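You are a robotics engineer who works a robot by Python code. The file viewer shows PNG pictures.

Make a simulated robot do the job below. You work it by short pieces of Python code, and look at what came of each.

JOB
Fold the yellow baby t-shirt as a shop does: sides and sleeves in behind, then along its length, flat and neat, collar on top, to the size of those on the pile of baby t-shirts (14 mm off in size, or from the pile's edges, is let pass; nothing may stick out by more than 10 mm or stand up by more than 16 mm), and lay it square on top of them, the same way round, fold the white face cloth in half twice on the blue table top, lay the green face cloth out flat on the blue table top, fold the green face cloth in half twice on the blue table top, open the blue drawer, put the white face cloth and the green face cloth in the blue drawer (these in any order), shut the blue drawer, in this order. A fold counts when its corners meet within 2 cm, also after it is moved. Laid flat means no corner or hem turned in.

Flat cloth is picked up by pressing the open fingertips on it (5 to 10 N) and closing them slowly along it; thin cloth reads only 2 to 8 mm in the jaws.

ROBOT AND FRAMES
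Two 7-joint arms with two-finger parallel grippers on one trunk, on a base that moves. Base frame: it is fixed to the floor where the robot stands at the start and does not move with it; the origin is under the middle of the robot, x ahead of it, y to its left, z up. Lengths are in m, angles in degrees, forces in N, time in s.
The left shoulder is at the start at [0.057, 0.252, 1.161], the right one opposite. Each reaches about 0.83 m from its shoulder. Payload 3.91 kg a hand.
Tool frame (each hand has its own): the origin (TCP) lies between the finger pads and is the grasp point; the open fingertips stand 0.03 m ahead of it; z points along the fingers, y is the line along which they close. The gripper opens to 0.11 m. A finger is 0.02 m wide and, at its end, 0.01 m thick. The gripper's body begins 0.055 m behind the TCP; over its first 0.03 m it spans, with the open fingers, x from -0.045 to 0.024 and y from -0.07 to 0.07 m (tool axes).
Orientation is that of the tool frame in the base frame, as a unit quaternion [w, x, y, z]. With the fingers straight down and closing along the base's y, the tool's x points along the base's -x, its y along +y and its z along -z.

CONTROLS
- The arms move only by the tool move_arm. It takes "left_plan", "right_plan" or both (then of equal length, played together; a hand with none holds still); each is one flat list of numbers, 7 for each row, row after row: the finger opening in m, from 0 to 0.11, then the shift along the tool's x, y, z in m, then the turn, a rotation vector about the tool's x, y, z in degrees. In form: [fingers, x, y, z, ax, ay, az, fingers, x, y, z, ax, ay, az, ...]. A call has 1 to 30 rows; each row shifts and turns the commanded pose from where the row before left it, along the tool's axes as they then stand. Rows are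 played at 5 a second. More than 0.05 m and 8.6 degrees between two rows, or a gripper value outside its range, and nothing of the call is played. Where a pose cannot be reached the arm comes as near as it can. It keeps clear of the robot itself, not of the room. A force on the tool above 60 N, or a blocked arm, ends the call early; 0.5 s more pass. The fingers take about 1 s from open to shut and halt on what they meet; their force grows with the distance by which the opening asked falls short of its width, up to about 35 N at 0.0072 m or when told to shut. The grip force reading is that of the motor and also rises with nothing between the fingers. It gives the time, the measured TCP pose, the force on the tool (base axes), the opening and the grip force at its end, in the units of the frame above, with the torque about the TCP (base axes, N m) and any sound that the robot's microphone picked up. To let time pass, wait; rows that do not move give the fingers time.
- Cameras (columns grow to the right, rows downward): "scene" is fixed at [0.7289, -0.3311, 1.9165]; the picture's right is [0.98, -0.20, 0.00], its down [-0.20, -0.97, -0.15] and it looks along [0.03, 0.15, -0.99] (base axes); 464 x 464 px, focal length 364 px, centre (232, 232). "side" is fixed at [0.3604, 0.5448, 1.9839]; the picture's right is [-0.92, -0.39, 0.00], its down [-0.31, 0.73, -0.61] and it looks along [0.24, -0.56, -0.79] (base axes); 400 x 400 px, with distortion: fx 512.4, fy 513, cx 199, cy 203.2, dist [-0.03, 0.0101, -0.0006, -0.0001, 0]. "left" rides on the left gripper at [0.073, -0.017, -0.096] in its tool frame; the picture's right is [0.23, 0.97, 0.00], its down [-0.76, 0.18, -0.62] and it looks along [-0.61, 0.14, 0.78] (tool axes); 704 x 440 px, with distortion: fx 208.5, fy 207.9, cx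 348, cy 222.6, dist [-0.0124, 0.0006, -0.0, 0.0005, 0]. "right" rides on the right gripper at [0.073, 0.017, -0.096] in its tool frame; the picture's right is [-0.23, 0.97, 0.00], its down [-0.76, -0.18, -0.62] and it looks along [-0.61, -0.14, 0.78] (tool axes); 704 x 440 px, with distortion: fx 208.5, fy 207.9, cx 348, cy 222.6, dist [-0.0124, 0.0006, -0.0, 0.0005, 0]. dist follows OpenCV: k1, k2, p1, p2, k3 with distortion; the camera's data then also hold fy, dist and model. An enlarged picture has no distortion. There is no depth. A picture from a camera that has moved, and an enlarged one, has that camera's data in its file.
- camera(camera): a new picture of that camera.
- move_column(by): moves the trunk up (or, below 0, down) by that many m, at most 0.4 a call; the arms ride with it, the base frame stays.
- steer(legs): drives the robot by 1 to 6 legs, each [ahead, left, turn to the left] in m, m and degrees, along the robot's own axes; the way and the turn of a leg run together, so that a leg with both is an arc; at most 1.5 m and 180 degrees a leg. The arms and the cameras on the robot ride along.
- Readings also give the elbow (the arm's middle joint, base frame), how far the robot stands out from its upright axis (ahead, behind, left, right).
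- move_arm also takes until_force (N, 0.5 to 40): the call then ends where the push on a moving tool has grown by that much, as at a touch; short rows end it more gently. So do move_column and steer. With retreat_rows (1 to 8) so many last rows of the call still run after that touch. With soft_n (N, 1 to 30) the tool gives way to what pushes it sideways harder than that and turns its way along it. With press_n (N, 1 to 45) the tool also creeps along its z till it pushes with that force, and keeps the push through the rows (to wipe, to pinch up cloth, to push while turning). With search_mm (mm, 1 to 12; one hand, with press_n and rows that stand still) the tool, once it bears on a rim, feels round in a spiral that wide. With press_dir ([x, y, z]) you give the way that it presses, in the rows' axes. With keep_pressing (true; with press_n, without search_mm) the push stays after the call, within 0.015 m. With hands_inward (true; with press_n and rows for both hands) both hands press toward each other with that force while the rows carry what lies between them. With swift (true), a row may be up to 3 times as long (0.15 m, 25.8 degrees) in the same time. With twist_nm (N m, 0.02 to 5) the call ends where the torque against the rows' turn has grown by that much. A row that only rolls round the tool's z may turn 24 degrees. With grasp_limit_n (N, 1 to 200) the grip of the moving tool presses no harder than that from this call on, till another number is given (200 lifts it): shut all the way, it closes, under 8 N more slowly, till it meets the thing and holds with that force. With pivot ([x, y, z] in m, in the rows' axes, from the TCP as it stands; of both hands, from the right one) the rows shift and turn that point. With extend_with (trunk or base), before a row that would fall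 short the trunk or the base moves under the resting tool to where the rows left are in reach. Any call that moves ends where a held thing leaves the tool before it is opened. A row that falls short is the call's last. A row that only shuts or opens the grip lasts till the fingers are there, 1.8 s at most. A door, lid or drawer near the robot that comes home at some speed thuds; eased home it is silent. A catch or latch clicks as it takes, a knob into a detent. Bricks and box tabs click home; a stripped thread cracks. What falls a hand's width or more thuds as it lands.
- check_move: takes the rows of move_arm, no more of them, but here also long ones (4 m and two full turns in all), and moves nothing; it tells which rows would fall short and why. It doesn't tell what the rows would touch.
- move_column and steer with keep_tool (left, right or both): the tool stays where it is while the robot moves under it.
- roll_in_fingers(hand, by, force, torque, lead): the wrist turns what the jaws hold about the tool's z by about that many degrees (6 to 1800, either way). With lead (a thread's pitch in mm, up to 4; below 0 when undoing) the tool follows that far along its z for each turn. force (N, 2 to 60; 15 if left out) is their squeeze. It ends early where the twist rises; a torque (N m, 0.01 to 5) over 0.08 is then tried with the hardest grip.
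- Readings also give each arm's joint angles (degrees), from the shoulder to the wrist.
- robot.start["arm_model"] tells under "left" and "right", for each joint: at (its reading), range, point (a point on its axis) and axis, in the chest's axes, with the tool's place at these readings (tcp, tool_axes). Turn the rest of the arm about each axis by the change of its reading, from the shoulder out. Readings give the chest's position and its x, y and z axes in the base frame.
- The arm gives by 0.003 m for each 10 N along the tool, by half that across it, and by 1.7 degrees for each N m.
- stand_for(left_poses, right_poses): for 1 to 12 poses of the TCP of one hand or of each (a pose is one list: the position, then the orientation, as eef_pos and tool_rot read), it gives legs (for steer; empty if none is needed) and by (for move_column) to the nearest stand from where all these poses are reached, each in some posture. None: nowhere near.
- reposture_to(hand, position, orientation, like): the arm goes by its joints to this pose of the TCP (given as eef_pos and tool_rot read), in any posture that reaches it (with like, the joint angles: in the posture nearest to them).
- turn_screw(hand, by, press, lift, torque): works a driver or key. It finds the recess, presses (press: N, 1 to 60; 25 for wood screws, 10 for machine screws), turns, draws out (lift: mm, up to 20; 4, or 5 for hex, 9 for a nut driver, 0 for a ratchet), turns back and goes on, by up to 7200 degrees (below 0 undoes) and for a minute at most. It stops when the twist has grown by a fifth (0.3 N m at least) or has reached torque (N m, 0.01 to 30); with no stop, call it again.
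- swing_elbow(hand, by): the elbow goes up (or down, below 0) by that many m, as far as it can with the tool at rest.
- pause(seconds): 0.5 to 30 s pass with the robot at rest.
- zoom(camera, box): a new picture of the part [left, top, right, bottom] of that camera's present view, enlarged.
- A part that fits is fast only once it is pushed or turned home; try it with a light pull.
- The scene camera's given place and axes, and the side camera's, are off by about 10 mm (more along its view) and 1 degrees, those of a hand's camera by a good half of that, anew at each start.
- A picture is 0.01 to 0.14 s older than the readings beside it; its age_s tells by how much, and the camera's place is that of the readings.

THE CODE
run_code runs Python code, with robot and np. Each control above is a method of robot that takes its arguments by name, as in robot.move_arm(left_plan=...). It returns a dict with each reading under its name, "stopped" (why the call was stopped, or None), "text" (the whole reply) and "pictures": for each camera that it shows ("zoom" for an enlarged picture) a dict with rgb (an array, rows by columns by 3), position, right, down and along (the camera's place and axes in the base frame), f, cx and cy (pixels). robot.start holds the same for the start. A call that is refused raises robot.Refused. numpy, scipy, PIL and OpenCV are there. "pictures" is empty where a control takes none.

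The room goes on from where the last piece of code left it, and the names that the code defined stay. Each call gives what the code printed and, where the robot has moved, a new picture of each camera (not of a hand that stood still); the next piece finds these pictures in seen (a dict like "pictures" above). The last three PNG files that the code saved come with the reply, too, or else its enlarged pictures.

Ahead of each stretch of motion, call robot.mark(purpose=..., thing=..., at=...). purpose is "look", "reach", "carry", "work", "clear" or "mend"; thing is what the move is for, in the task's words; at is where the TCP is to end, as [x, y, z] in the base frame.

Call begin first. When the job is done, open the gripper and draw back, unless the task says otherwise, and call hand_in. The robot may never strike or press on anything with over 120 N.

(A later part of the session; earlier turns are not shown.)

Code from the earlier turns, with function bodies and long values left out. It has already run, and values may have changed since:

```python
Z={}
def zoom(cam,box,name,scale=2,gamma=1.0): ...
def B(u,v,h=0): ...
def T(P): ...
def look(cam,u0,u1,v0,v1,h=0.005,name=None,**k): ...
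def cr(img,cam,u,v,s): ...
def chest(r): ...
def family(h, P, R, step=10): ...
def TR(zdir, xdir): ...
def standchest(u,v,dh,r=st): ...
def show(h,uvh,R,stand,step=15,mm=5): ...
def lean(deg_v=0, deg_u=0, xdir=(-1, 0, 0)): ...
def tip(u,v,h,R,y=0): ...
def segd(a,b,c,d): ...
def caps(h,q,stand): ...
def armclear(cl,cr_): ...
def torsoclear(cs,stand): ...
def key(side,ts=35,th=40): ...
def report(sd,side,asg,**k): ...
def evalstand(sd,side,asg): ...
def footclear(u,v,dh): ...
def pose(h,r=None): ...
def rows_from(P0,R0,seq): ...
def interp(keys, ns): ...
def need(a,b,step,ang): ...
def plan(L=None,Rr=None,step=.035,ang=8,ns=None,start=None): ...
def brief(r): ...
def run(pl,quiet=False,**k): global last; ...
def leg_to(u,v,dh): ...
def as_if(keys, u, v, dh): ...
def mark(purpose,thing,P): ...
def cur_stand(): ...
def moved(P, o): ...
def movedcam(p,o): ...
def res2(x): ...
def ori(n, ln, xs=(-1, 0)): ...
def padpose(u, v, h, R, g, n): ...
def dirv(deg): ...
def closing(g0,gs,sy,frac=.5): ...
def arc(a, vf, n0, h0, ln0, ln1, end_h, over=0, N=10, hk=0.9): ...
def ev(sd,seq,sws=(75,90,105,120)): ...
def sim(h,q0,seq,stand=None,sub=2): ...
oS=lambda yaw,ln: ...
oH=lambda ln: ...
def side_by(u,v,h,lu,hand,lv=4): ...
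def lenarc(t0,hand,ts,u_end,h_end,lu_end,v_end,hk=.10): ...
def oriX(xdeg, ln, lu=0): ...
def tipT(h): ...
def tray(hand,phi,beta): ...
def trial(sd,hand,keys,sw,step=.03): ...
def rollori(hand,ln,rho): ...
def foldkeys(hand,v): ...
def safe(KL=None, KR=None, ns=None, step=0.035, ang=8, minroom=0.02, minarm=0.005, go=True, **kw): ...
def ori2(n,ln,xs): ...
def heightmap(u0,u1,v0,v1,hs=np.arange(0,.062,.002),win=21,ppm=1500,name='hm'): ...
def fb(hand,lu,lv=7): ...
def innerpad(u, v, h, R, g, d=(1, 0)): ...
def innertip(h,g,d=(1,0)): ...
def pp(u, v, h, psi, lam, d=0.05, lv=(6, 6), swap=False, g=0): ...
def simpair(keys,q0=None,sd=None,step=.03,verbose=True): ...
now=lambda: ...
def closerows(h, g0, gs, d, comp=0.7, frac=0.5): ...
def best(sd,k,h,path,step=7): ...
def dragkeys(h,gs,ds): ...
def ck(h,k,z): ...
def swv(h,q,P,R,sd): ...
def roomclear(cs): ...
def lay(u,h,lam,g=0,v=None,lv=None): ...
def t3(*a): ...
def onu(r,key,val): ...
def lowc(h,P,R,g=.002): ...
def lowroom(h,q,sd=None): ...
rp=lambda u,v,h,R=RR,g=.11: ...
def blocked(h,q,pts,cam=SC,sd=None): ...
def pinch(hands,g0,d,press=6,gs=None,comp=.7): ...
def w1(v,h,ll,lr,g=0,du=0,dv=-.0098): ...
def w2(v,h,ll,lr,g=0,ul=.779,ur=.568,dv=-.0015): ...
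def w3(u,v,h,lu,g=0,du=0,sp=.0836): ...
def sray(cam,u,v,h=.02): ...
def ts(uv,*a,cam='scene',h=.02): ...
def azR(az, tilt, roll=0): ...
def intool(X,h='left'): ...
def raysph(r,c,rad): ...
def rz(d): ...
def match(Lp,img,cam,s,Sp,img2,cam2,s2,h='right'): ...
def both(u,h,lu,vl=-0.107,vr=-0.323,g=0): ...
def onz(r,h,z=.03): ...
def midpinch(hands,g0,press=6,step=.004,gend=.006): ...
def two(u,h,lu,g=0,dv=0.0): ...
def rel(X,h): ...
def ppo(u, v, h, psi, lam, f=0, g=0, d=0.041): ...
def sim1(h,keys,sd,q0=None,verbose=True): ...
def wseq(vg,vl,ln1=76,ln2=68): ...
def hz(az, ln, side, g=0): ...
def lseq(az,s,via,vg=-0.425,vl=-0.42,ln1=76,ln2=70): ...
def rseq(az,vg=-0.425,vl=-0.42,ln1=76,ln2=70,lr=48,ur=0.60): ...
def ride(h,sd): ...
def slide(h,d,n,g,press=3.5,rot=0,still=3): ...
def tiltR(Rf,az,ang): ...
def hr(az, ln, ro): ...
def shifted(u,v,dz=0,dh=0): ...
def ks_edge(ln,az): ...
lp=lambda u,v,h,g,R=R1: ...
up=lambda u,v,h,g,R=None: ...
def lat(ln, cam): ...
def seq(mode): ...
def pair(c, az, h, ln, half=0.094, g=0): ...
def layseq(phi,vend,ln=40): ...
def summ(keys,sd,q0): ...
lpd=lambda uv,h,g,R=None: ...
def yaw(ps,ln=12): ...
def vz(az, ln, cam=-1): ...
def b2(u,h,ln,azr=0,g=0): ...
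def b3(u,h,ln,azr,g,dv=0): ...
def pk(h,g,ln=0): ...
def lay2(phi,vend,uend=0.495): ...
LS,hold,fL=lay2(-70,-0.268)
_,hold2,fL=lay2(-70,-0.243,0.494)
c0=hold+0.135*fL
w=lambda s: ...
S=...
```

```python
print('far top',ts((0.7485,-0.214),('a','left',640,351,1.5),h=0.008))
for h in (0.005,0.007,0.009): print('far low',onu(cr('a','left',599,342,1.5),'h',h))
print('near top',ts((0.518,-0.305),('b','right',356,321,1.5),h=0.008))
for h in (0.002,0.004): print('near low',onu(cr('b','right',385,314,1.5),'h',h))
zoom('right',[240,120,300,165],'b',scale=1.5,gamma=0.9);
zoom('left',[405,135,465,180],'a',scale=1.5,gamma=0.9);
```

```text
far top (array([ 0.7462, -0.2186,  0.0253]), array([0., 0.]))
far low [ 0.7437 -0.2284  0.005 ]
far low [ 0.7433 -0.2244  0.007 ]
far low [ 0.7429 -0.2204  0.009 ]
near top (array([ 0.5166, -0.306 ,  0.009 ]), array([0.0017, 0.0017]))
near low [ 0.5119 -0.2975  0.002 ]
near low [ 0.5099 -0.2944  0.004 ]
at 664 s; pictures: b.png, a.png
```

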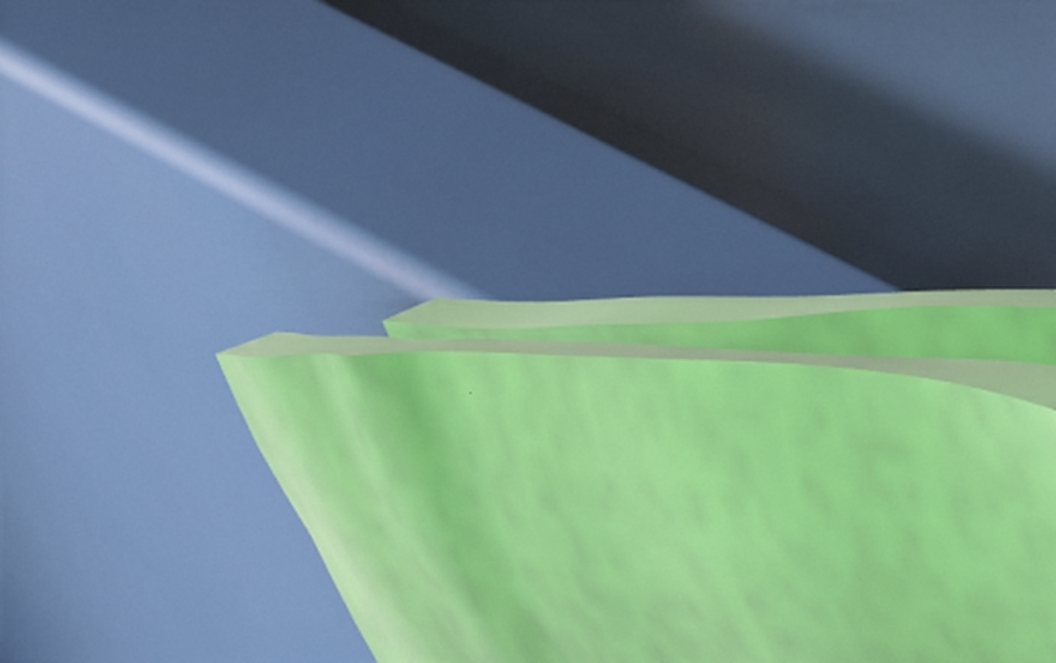

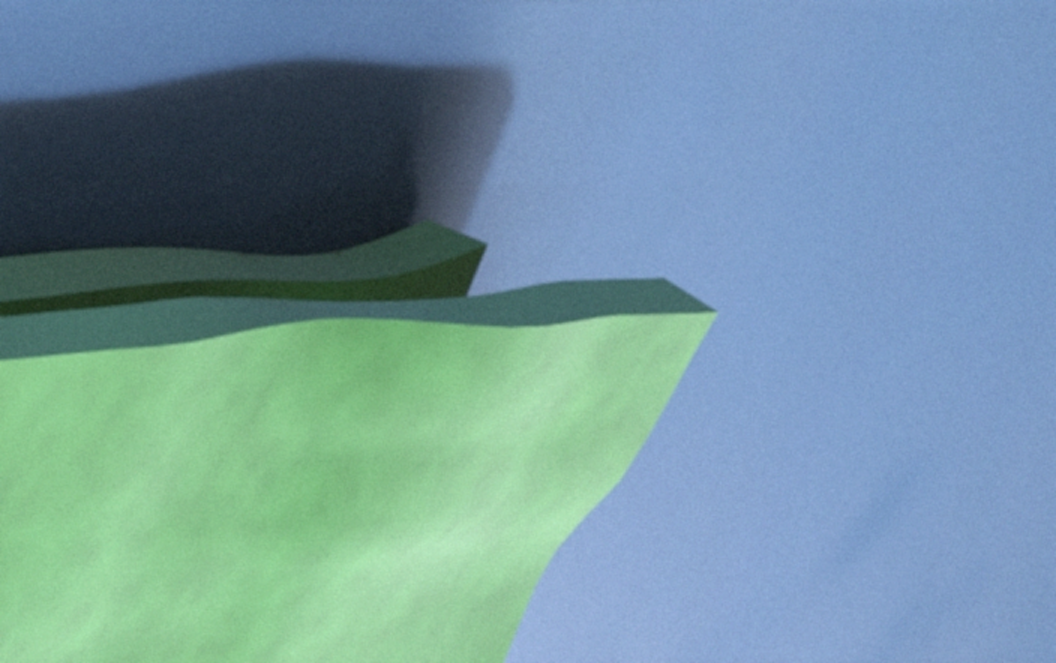

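```python
def pr(s,h,l1,l2,g=0):
    return [pair(w(s),-70,h,l1,0.094,g)[0],pair(w(s),-70,h,l2,0.094,g)[1]]
S1=[pr(0.45,0.08,55,42),pr(0.95,0.122,70,50)]
S2=[pr(0.72,0.098,70,50),pr(0.40,0.062,62,45),pr(0.15,0.03,48,40),pr(0,0.017,39,37)]
simpair([now()]+S1+S2);
```

```text
1 n 4 err 0.000 0.000 arm 0.078 room 0.082 torso 0.029 [  71   30  -79   81   94  -29 -130] [  89   -3 -110   91   65 -113   79]
2 n 3 err 0.000 0.000 arm 0.089 room 0.116 torso 0.059 [  65   19  -68   73  106  -26 -149] [  98    5 -116  100   68 -115   79]
3 n 2 err 0.000 0.000 arm 0.090 room 0.098 torso 0.054 [  60   23  -65   74  109  -28 -156] [  94   -1 -116   93   68 -115   80]
4 n 2 err 0.000 0.000 arm 0.086 room 0.077 torso 0.039 [  61   30  -70   78  105  -28 -149] [  89   -7 -115   86   67 -111   80]
5 n 2 err 0.000 0.000 arm 0.079 room 0.069 torso 0.029 [  69   33  -82   80   93  -31 -131] [  85  -12 -115   79   65 -106   79]
6 n 2 err 0.000 0.000 arm 0.076 room 0.068 torso 0.022 [  73   34  -87   81   86  -37 -121] [  83  -14 -115   76   65 -104   78]
at 664 s; pictures: none, as the robot has not moved
```

```python
mark('mend','green face cloth: even out its first fold',B(*w(0.95),0.14))
r=safe([s[0] for s in S1],[s[1] for s in S1],ns=[5,5])
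zoom('left',[150,0,450,260],'a',scale=1.5,gamma=0.9);
zoom('right',[250,0,550,260],'b',scale=1.5,gamma=0.9);
zoom('scene',[175,165,265,265],'c',scale=1.5,gamma=1.0);
```

```text
hand room 0.058 rows 10 room 0.081 arm 0.077 every row is in reach OK
left tip [ 0.7288 -0.2713  0.1257] z [ 0.32 -0.88 -0.34] x [ 0.94  0.35 -0.01] open 0.0036 grip 34.3 F [-1.9 -1.6 -0.9] 
    q [65.2, 19.3, -68.6, 72.8, 106.2, -25.4, -147.7] elb [0.438 0.134 0.249]
right tip [ 0.5524 -0.3348  0.1216] z [ 0.26 -0.72 -0.64] x [-0.94 -0.35  0.01] open 0.0036 grip 35.0 F [0.2 0.  0.1] 
    q [106.4, -0.2, -124.9, 99.7, 77.9, -105.1, 81.6] elb [ 0.512 -0.428  0.439]
t 666.1 stopped None stand [ 0.15  -0.202] -0.2 chest [ 0.161 -0.2    0.453] [-0.482, 0.032]
["left joints allow a turn about the tool's z of: [20.0, -350.0]", "right joints allow a turn about the tool's z of: [90.0, -250.0]", 'stops so far: 3']
at 667 s; pictures: scene, right, left, side, a.png, b.png, c.png
```

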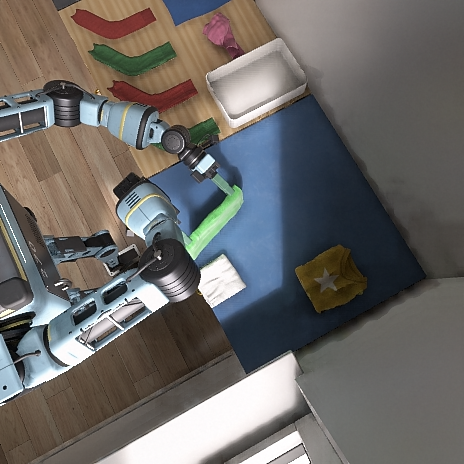

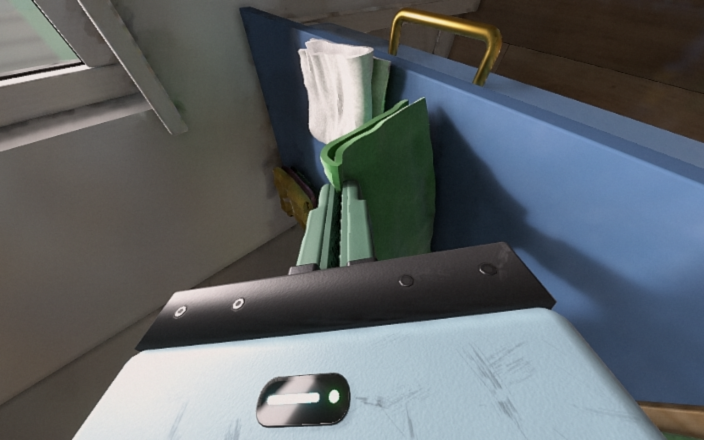

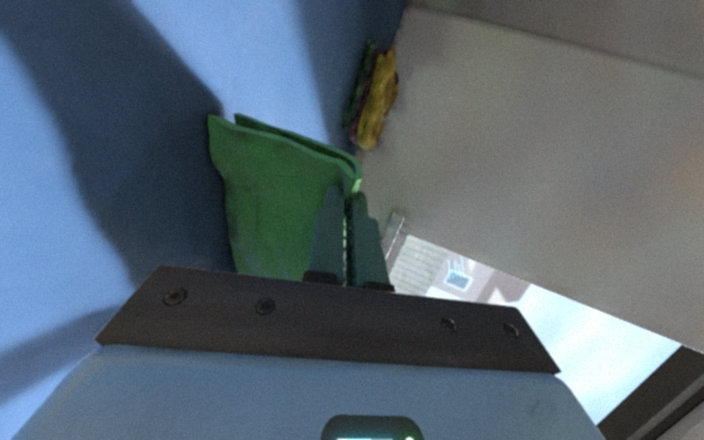

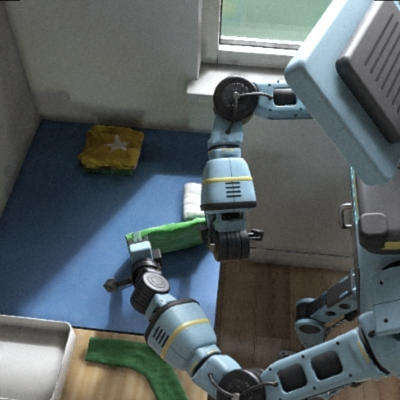

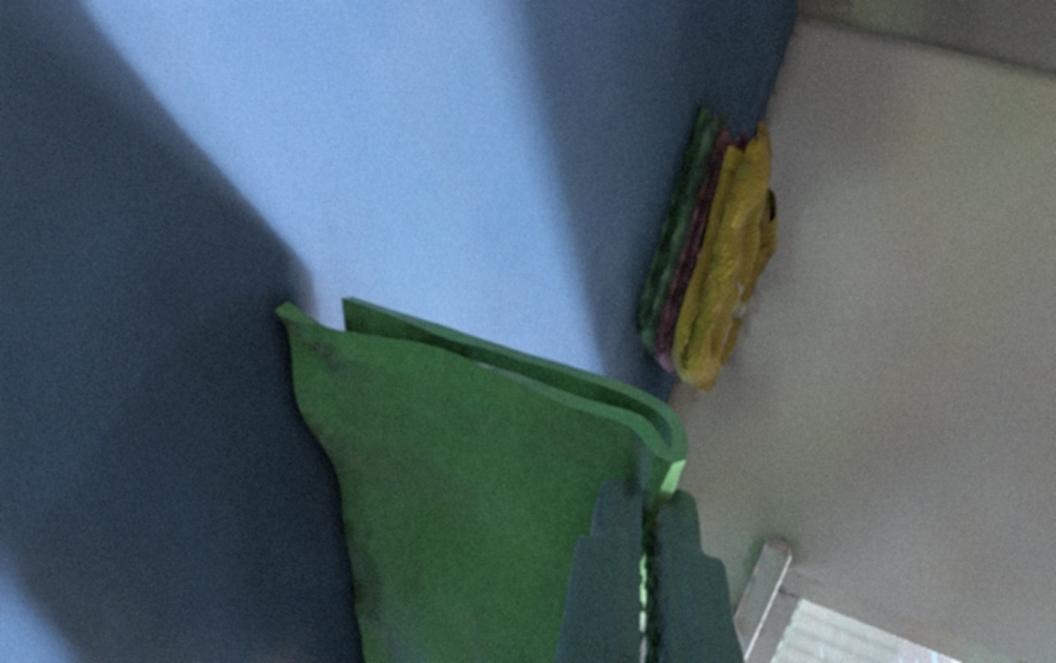

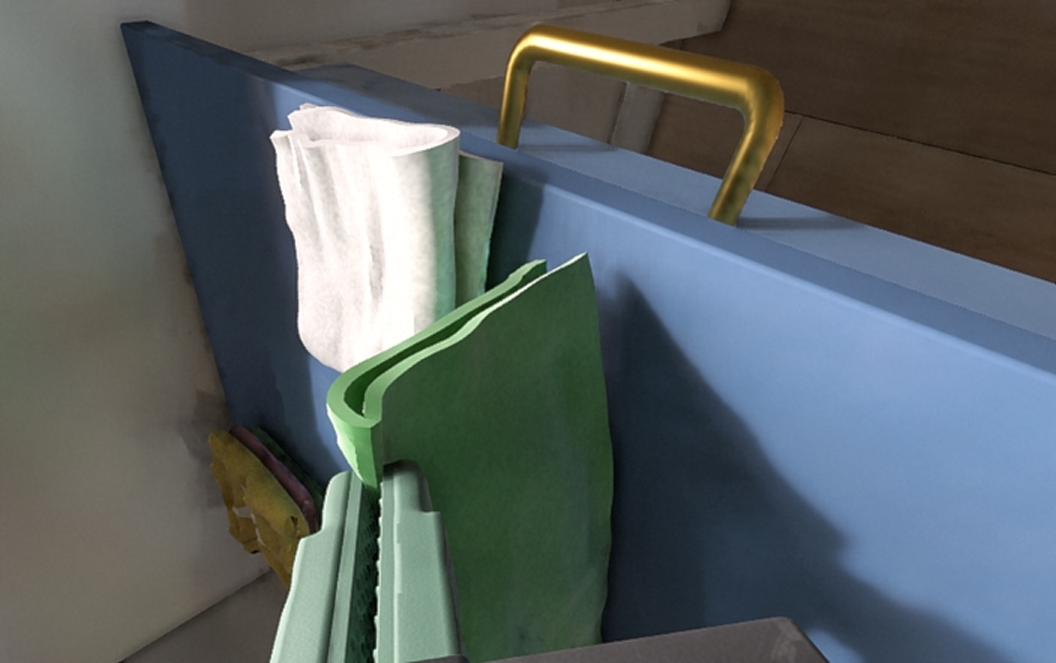

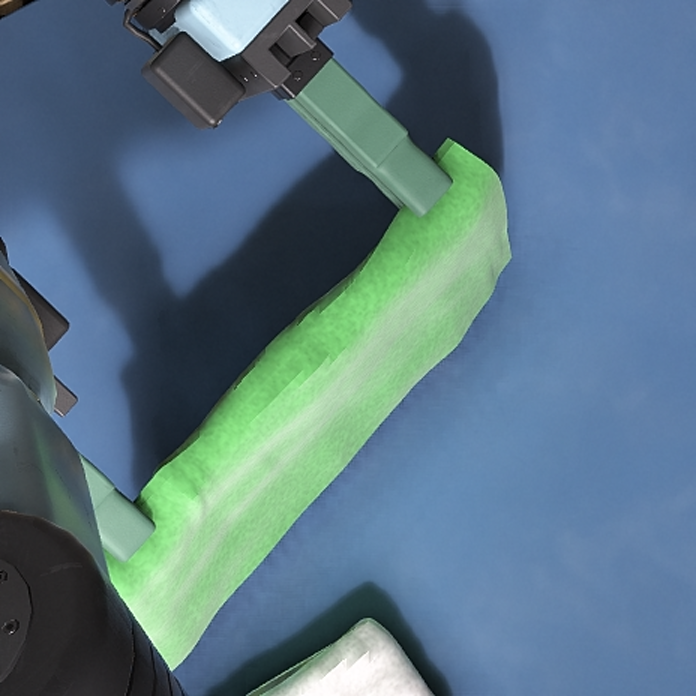

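```python
mark('work','green face cloth: first fold',B(*hold2,0.04))
r=safe([s[0] for s in S2],[s[1] for s in S2],ns=[3,4,4,3])
look('scene',0.45,0.79,-0.38,-0.06,h=0.008,name='c');
zoom('right',[240,120,300,165],'b',scale=1.5,gamma=0.9);
zoom('left',[400,135,470,185],'a',scale=1.5,gamma=0.9);
```

```text
hand room 0.042 rows 14 room 0.069 arm 0.076 every row is in reach OK
left tip [ 0.6845 -0.1257  0.0216] z [ 0.22 -0.59 -0.78] x [0.94 0.34 0.  ] open 0.0034 grip 34.9 F [-1.2 -1.1 -0.4] 
    q [73.1, 33.9, -86.6, 81.4, 85.8, -36.6, -121.7] elb [0.433 0.211 0.297]
right tip [ 0.5076 -0.189   0.0179] z [ 0.21 -0.56 -0.8 ] x [-0.94 -0.34 -0.01] open 0.0036 grip 35.7 F [ 0.3 -0.1  0.5] 
    q [88.7, -16.9, -121.6, 75.7, 73.4, -97.1, 80.8] elb [ 0.474 -0.332  0.348]
t 670.6 stopped None stand [ 0.15  -0.202] -0.2 chest [ 0.161 -0.2    0.454] [-0.482, 0.032]
["left joints allow a turn about the tool's z of: [50.0, -300.0]", "right joints allow a turn about the tool's z of: [100.0, -50.0]", 'stops so far: 3']
at 671 s; pictures: scene, right, left, side, c.png, b.png, a.png
```

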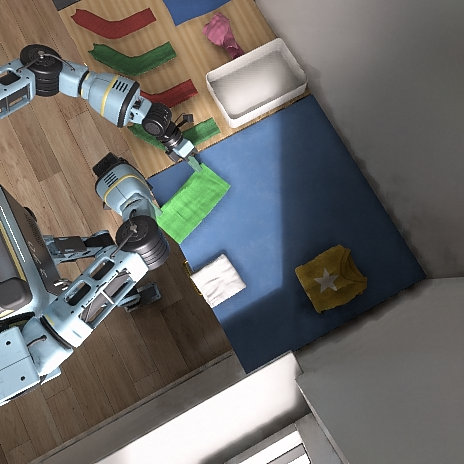

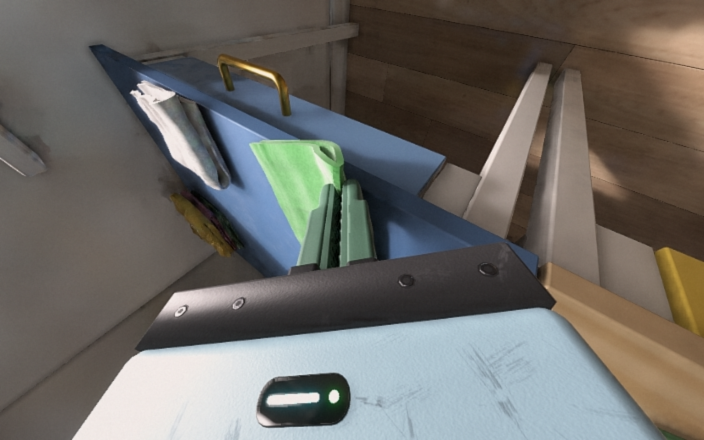

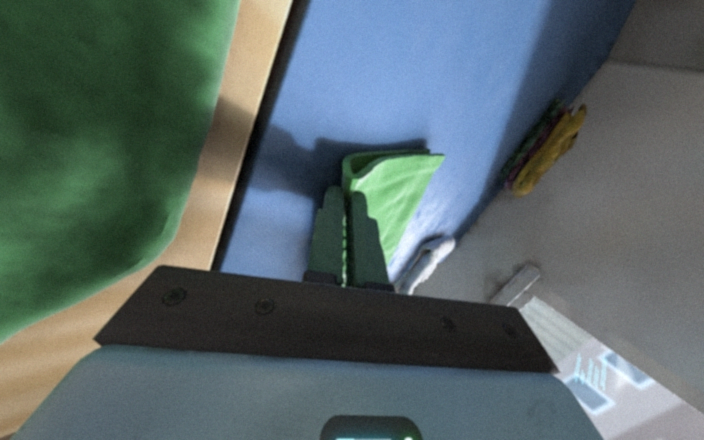

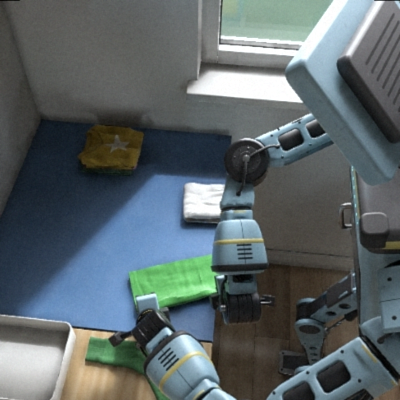

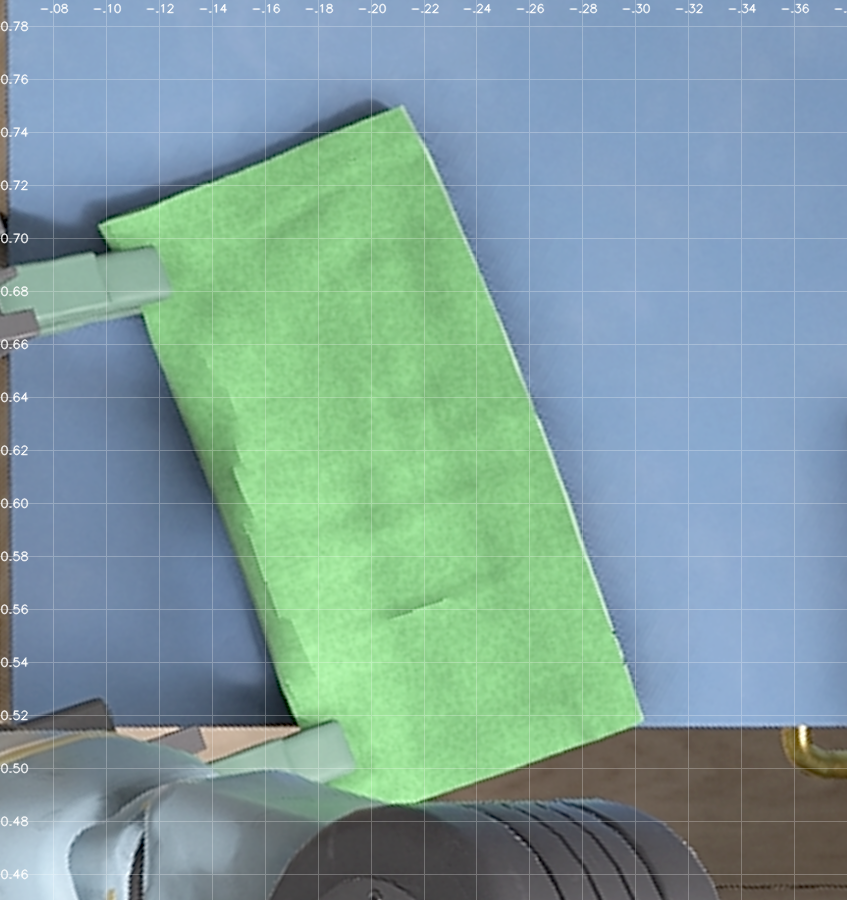

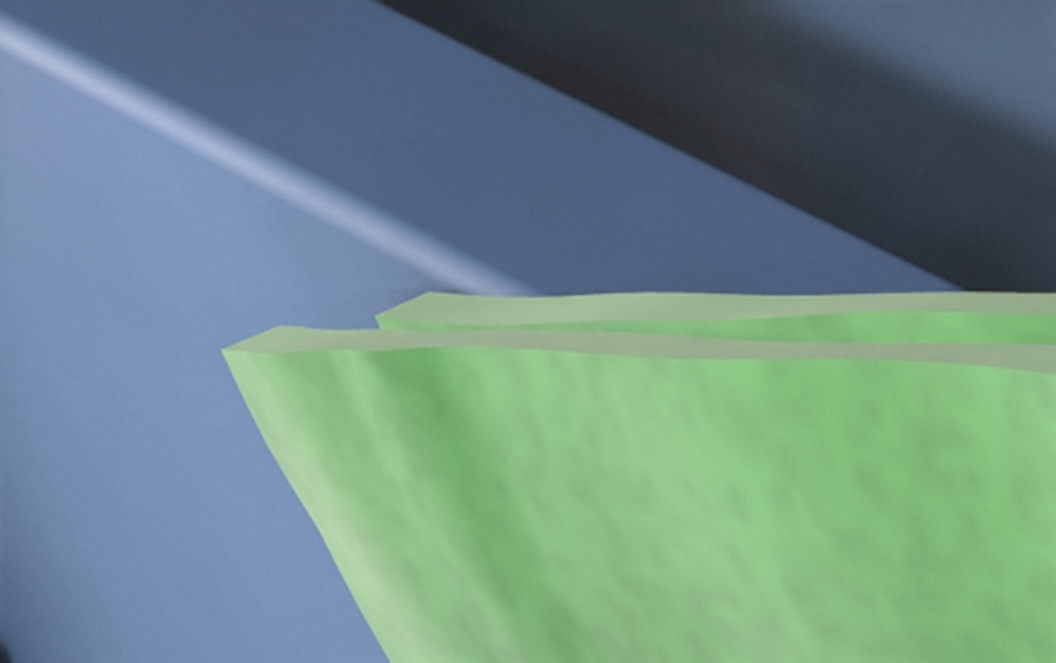

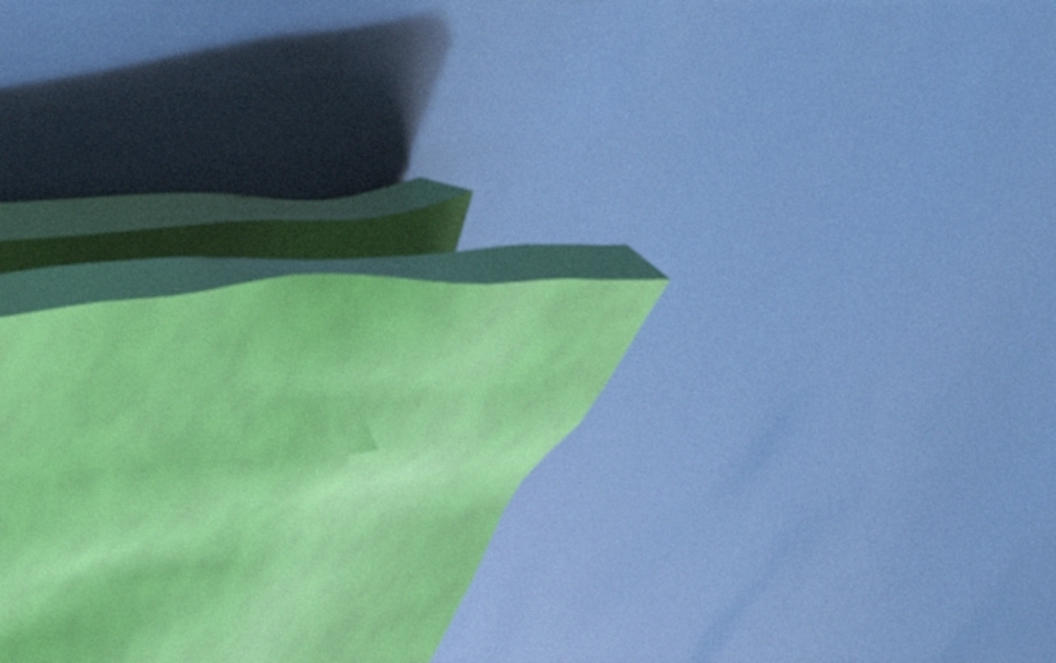

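```python
def prl(s,h,l1,l2,g):
    ax=np.array([-fL[1],fL[0]]);c=w(0)+s*fL
    return [padpose(*(c+0.094*ax),h+.004,hz(-70,l1,1),g,fL),padpose(*(c-0.094*ax),h,hz(-70,l2,-1),g,fL)]
mark('clear','green face cloth',B(0.58,-0.14,0.08))
S=[prl(-0.002,0.014,39,37,0.026),prl(-0.002,0.014,39,37,0.026),prl(-0.026,0.018,39,35,0.032),prl(-0.03,0.055,28,25,0.032)]
S.append([(0.032,*tip(0.715,-0.16,0.075,hz(-70,12,1))),(0.032,*tip(0.475,-0.21,0.09,hz(-45,25,-1)))])
S.append([(0.032,*tip(0.735,-0.205,0.07,hz(-70,2,1))),(0.032,*tip(0.47,-0.25,0.09,hz(-20,30,-1)))])
simpair([now()]+S);
```

```text
1 n 1 err 0.000 0.000 arm 0.076 room 0.074 torso 0.021 [  74   33  -87   81   85  -37 -120] [  90  -15 -121   78   74  -97   81]
2 n 1 err 0.000 0.000 arm 0.076 room 0.074 torso 0.021 [  74   33  -87   81   85  -37 -120] [  90  -15 -121   78   74  -97   81]
3 n 1 err 0.000 0.000 arm 0.078 room 0.080 torso 0.017 [  74   37  -86   85   86  -37 -121] [  89  -17 -120   77   74  -97   81]
4 n 2 err 0.000 0.000 arm 0.079 room 0.105 torso 0.026 [  82   35  -90   88   81  -50 -108] [  94   -9 -113   88   76  -93   82]
5 n 4 err 0.000 0.000 arm 0.092 room 0.135 torso 0.037 [  89   15  -93   67   83  -66 -107] [ 101   -3 -116  110   69  -91   73]
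6 n 4 err 0.000 0.000 arm 0.137 room 0.145 torso 0.043 [  90   -5  -95   38   85  -75 -116] [ 106    0 -126  125   54  -87   64]
at 671 s; pictures: none, as the robot has not moved
```

```python
r=safe([s[0] for s in S],[s[1] for s in S],ns=[2,1,3,2,4,4])
look('scene',0.45,0.79,-0.38,-0.06,h=0.008,name='c');
look('left',0.69,0.79,-0.26,-0.16,h=0.014,name='a',grid=0.01);
zoom('right',[200,0,600,260],'b',scale=1.5,gamma=0.9);
```

```text
hand room 0.051 rows 16 room 0.073 arm 0.076 every row is in reach OK
left tip [ 0.7348 -0.2047  0.0699] z [ 0.01 -0.03 -1.  ] x [ 0.94  0.34 -0.  ] open 0.0305 grip 0.1 F [ 0.2 -0.1  0.2] 
    q [90.0, -5.3, -94.0, 37.4, 84.0, -75.1, -115.9] elb [ 0.498 -0.011  0.363]
right tip [ 0.47   -0.2495  0.0907] z [ 0.46 -0.17 -0.87] x [-0.34 -0.94  0.  ] open 0.033 grip 0.1 F [0.2 0.1 0.3] 
    q [106.4, 0.9, -125.2, 125.3, 54.7, -86.9, 62.8] elb [ 0.512 -0.435  0.441]
t 674.4 stopped None stand [ 0.15  -0.202] -0.2 chest [ 0.161 -0.2    0.453] [-0.482, 0.032]
["left joints allow a turn about the tool's z of: [50.0, -290.0]", "right joints allow a turn about the tool's z of: [140.0, -100.0]", 'stops so far: 3']
at 674 s; pictures: scene, right, left, side, c.png, a.png, b.png
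```

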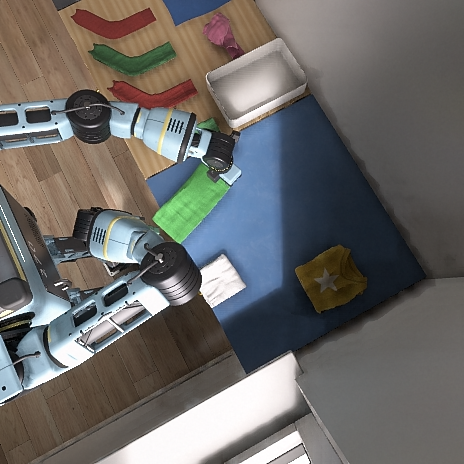

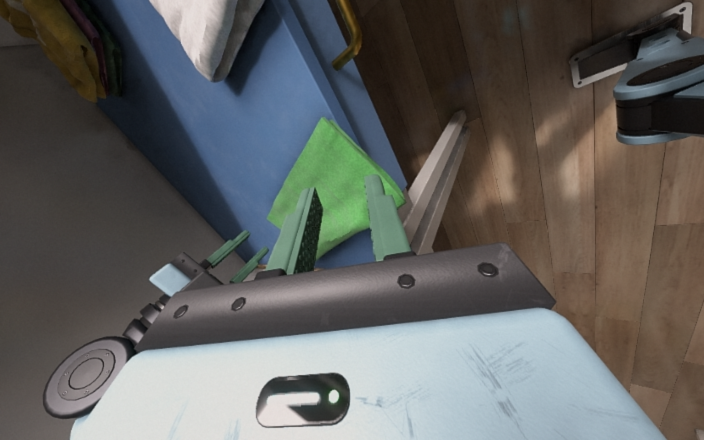

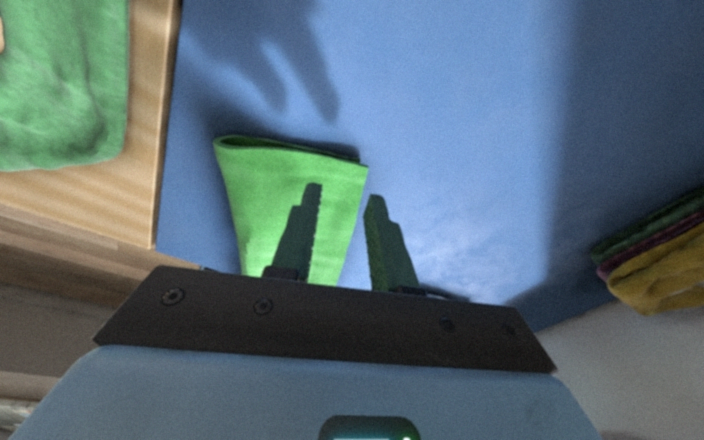

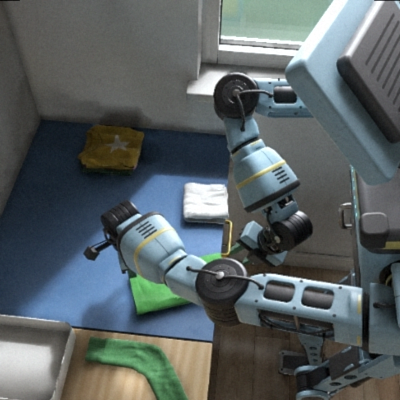

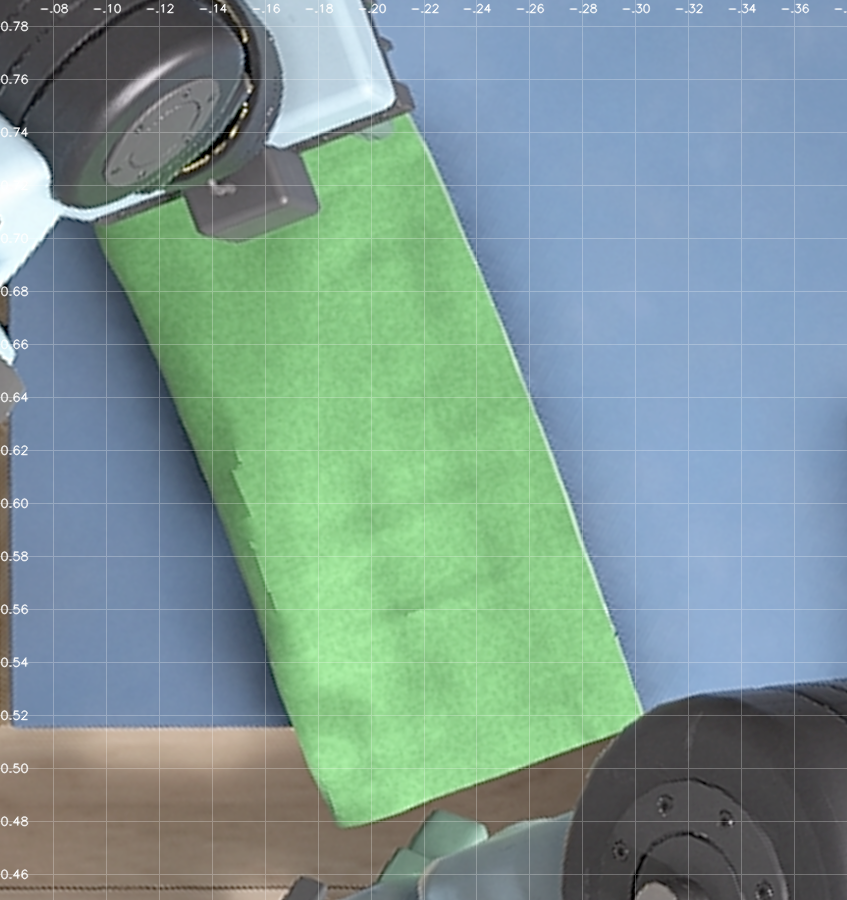

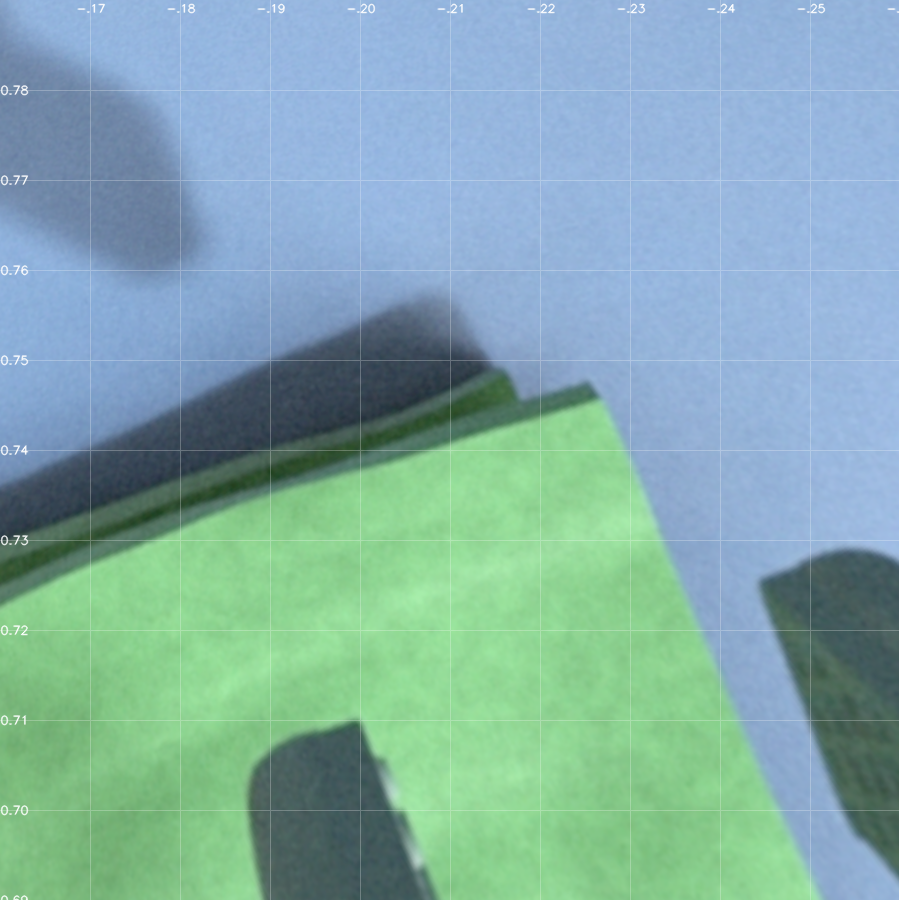

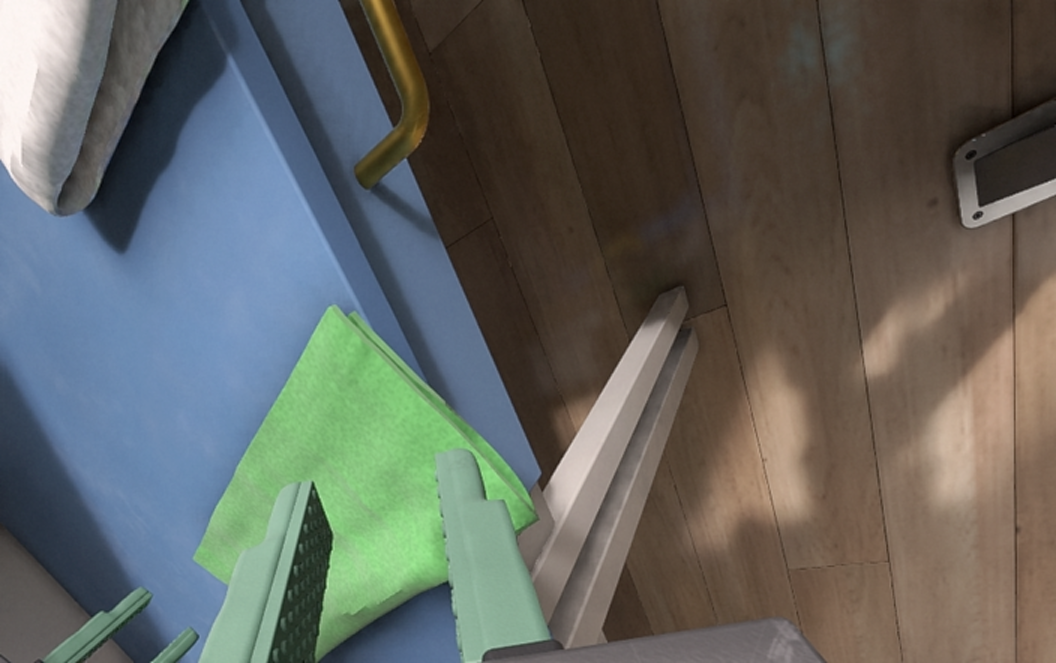

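```python
zoom('right',[305,100,365,150],'b',scale=1.5,gamma=0.9);
print(T(np.array(Z['b']['position'])))
zoom('left',[335,140,385,180],'a',scale=1.5,gamma=0.8);
print(T(np.array(Z['a']['position'])))
```

```text
[ 0.3741 -0.2907  0.1919]
[ 0.7956 -0.1599  0.195 ]
at 674 s; pictures: b.png, a.png
```

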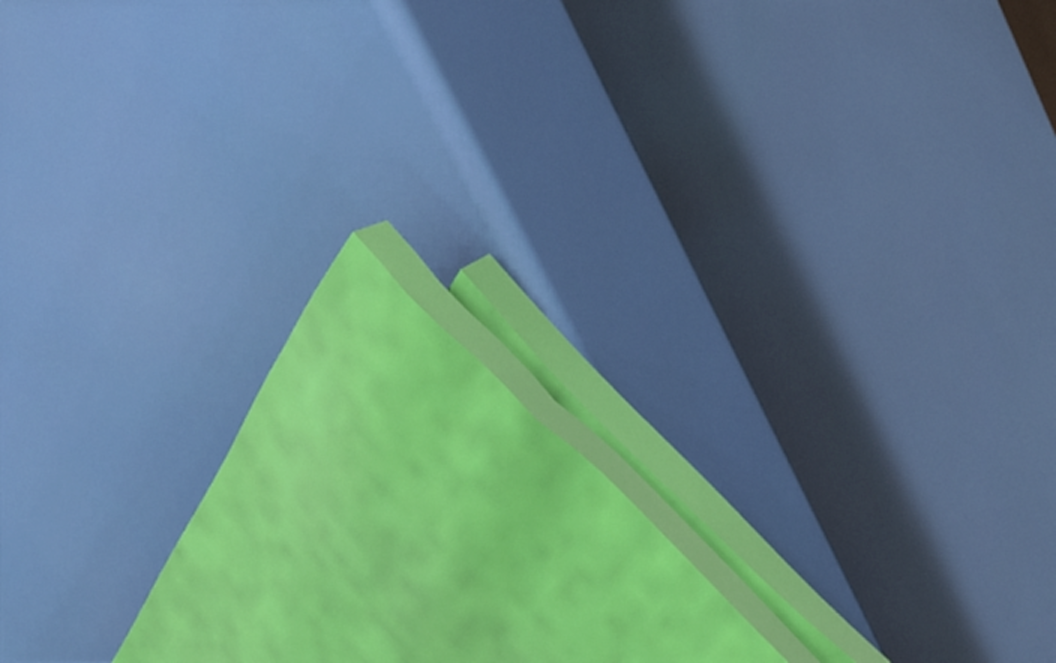

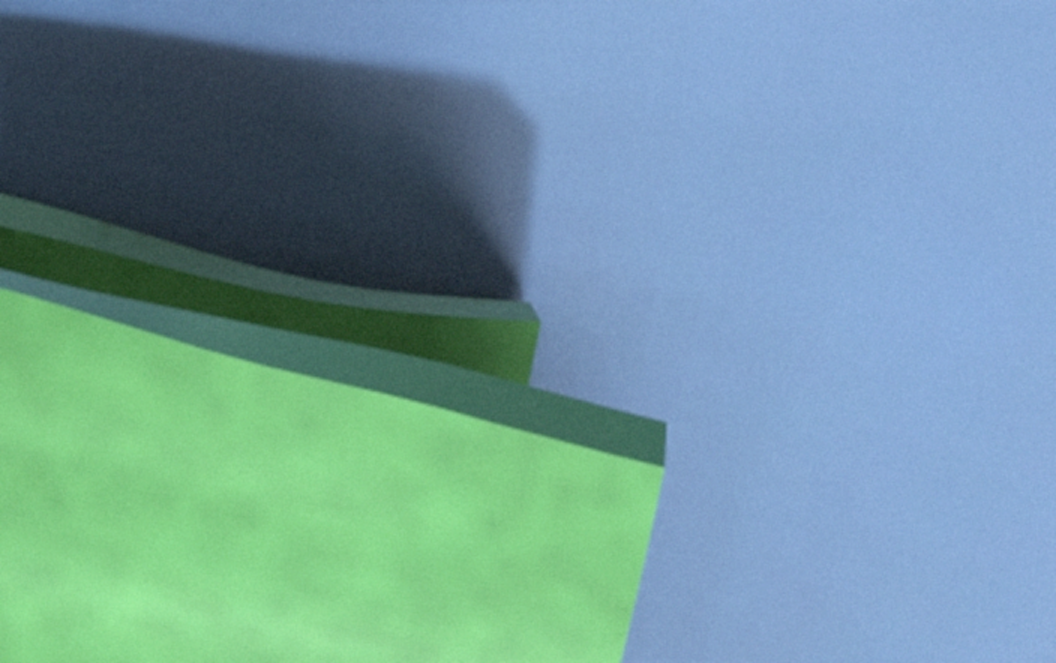

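```python
axv=np.array([-fL[1],fL[0]])
for sp in (0.006,0.008):
    a=onu(cr('b','right',370,227,1.5),'h',0.002+sp);b=onu(cr('b','right',476,261,1.5),'h',0.002);d=(a-b)[:2]
    print('near: top-lower across %.1f along(out) %.1f'%(1e3*d@fL,-1e3*d@axv),a,b)
    a=onu(cr('a','left',665,444,1.5),'h',0.01+sp);b=onu(cr('a','left',535,311,1.5),'h',0.01);d=(a-b)[:2]
    print('far: top-lower across %.1f along(out) %.1f'%(1e3*d@fL,1e3*d@axv))
```

```text
near: top-lower across 6.5 along(out) -0.6 [ 0.5191 -0.3028  0.008 ] [ 0.5163 -0.2969  0.002 ]
far: top-lower across 7.6 along(out) -3.4
near: top-lower across 5.9 along(out) 0.9 [ 0.5175 -0.3027  0.01  ] [ 0.5163 -0.2969  0.002 ]
far: top-lower across 7.0 along(out) -2.7
at 674 s; pictures: none, as the robot has not moved
```

```python
azg=20;fg=np.array([np.cos(np.radians(azg)),np.sin(np.radians(azg))])
em=np.array([0.4975,-0.249])   # middle of the near end, right hand's told frame
Rg=hz(azg,80,-1);vg=-0.275
def M2():
    return [(0.035,*tip(*(em-0.05*fg),0.03,hz(azg,70,-1))),(0.035,*tip(*(em+0.015*fg),0.004,Rg)),(0,*tip(0.52,-0.25,0.08,hz(14,60,-1))),(0,*tip(0.525,-0.26,0.17,hz(8,40,-1))),(0,*tip(0.50,vg,0.25,hz(0,22,-1))),(0,*tip(0.48,vg,0.19,hz(0,10,-1))),(0,*tip(0.60,vg,0.115,hz(0,-5,-1))),(0,*tip(0.715,vg,0.098,hz(0,-12,-1))),(0,*tip(0.66,vg,0.108,hz(0,25,-1))),(0,*tip(0.61,vg,0.098,hz(0,48,-1))),(0,*tip(0.555,vg,0.03,hz(0,72,-1)))]
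for st in [(0.07,-0.08,0),(0.07,-0.02,0),(0.10,-0.03,0)]:
    sd=shifted(*st);print(st)
    sim1('right',[ride('right',sd)]+M2(),sd)
```

```text
(0.07, -0.08, 0)
1 n 8 err 0.000 room 0.163 torso 0.056 [  83   40 -147  119  -47  -81   41] elb [ 0.336 -0.534  0.329]
2 n 3 err 0.000 room 0.164 torso 0.130 [  77   32 -142  100  -51  -81   49] elb [ 0.347 -0.493  0.294]
3 n 3 err 0.000 room 0.168 torso 0.135 [  97   40 -139  125  -19  -71   32] elb [ 0.362 -0.529  0.391]
4 n 4 err 0.000 room 0.227 torso 0.145 [ 123   41 -135  133   30  -61   18] elb [ 0.357 -0.533  0.512]
5 n 3 err 0.000 room 0.267 torso 0.142 [ 143   41 -133  131   78  -58   -1] elb [ 0.321 -0.53   0.598]
6 n 2 err 0.000 room 0.274 torso 0.137 [ 135   38 -135  125   86  -55   -8] elb [ 0.347 -0.518  0.571]
7 n 5 err 0.000 room 0.284 torso 0.110 [ 114   24 -128   78  112  -63  -46] elb [ 0.41  -0.447  0.483]
8 n 4 err 0.038 room 0.269 torso 0.053 [  95   -2 -123    7  125  -88  -82] elb [ 0.424 -0.294  0.376]
9 n 5 err 1.495 room 0.141 torso -0.036 [   9  147   91    2   85  -89 -172] elb [ 0.126 -0.486  0.743]
10 n 3 err 1.205 room 0.141 torso 0.121 [  37  147   91    2   87  -86 -172] elb [-0.015 -0.485  0.721]
11 n 4 err 1.210 room 0.141 torso 0.120 [  35  147   90    2   88  -88 -172] elb [-0.001 -0.485  0.727]
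(0.07, -0.02, 0)
1 n 8 err 0.000 room 0.182 torso 0.056 [  84   52 -147  118  -56  -72   44] elb [ 0.292 -0.524  0.348]
2 n 3 err 0.000 room 0.164 torso 0.149 [  77   42 -140  100  -60  -76   53] elb [ 0.318 -0.478  0.306]
3 n 3 err 0.000 room 0.168 torso 0.155 [  99   51 -141  125  -26  -62   32] elb [ 0.317 -0.519  0.403]
4 n 4 err 0.000 room 0.236 torso 0.165 [ 130   51 -145  134   27  -52   13] elb [ 0.312 -0.516  0.523]
5 n 3 err 0.000 room 0.291 torso 0.157 [ 153   46 -147  132   79  -51  -10] elb [ 0.278 -0.5    0.613]
6 n 2 err 0.000 room 0.305 torso 0.151 [ 144   44 -147  126   87  -49  -17] elb [ 0.311 -0.487  0.588]
7 n 5 err 0.000 room 0.284 torso 0.120 [ 118   29 -136   79  117  -59  -54] elb [ 0.397 -0.412  0.499]
8 n 4 err 0.036 room 0.268 torso 0.067 [  96    3 -130    8  132  -86  -87] elb [ 0.426 -0.268  0.377]
9 n 5 err 1.439 room 0.228 torso -0.045 [144  -7 147 107 137   4 -40] elb [ 0.373 -0.247  0.639]
10 n 3 err 0.098 room 0.225 torso 0.003 [120 -23 147 115 164  53 -44] elb [ 0.408 -0.155  0.508]
11 n 4 err 0.153 room 0.171 torso 0.012 [101 -15 147 112 164  90 -72] elb [ 0.422 -0.198  0.4  ]
(0.1, -0.03, 0)
1 n 8 err 0.000 room 0.167 torso 0.041 [  80   52 -147  120  -58  -76   41] elb [ 0.316 -0.533  0.336]
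2 n 3 err 0.000 room 0.164 torso 0.149 [  74   42 -140  103  -61  -79   50] elb [ 0.34  -0.489  0.297]
3 n 3 err 0.000 room 0.168 torso 0.155 [  95   52 -140  129  -27  -67   30] elb [ 0.341 -0.531  0.39 ]
4 n 4 err 0.000 room 0.221 torso 0.159 [ 125   54 -140  140   25  -60   12] elb [ 0.335 -0.538  0.5  ]
5 n 3 err 0.000 room 0.264 torso 0.158 [ 148   52 -138  138   75  -60   -6] elb [ 0.304 -0.531  0.583]
6 n 2 err 0.000 room 0.274 torso 0.161 [ 140   49 -140  132   81  -56  -11] elb [ 0.334 -0.517  0.565]
7 n 5 err 0.000 room 0.284 torso 0.127 [ 119   33 -133   88  110  -60  -46] elb [ 0.418 -0.441  0.499]
8 n 4 err 0.002 room 0.264 torso 0.068 [  96    4 -125   13  124  -86  -84] elb [ 0.457 -0.281  0.381]
9 n 5 err 0.000 room 0.257 torso 0.094 [ 125   30 -147   99   67  -33   -6] elb [ 0.417 -0.431  0.527]
10 n 3 err 0.000 room 0.205 torso 0.133 [ 112   42 -141  119    9  -58   30] elb [ 0.389 -0.49   0.459]
11 n 4 err 0.000 room 0.148 torso 0.142 [  85   38 -142  111  -30  -87   47] elb [ 0.379 -0.471  0.334]
at 674 s; pictures: none, as the robot has not moved
```

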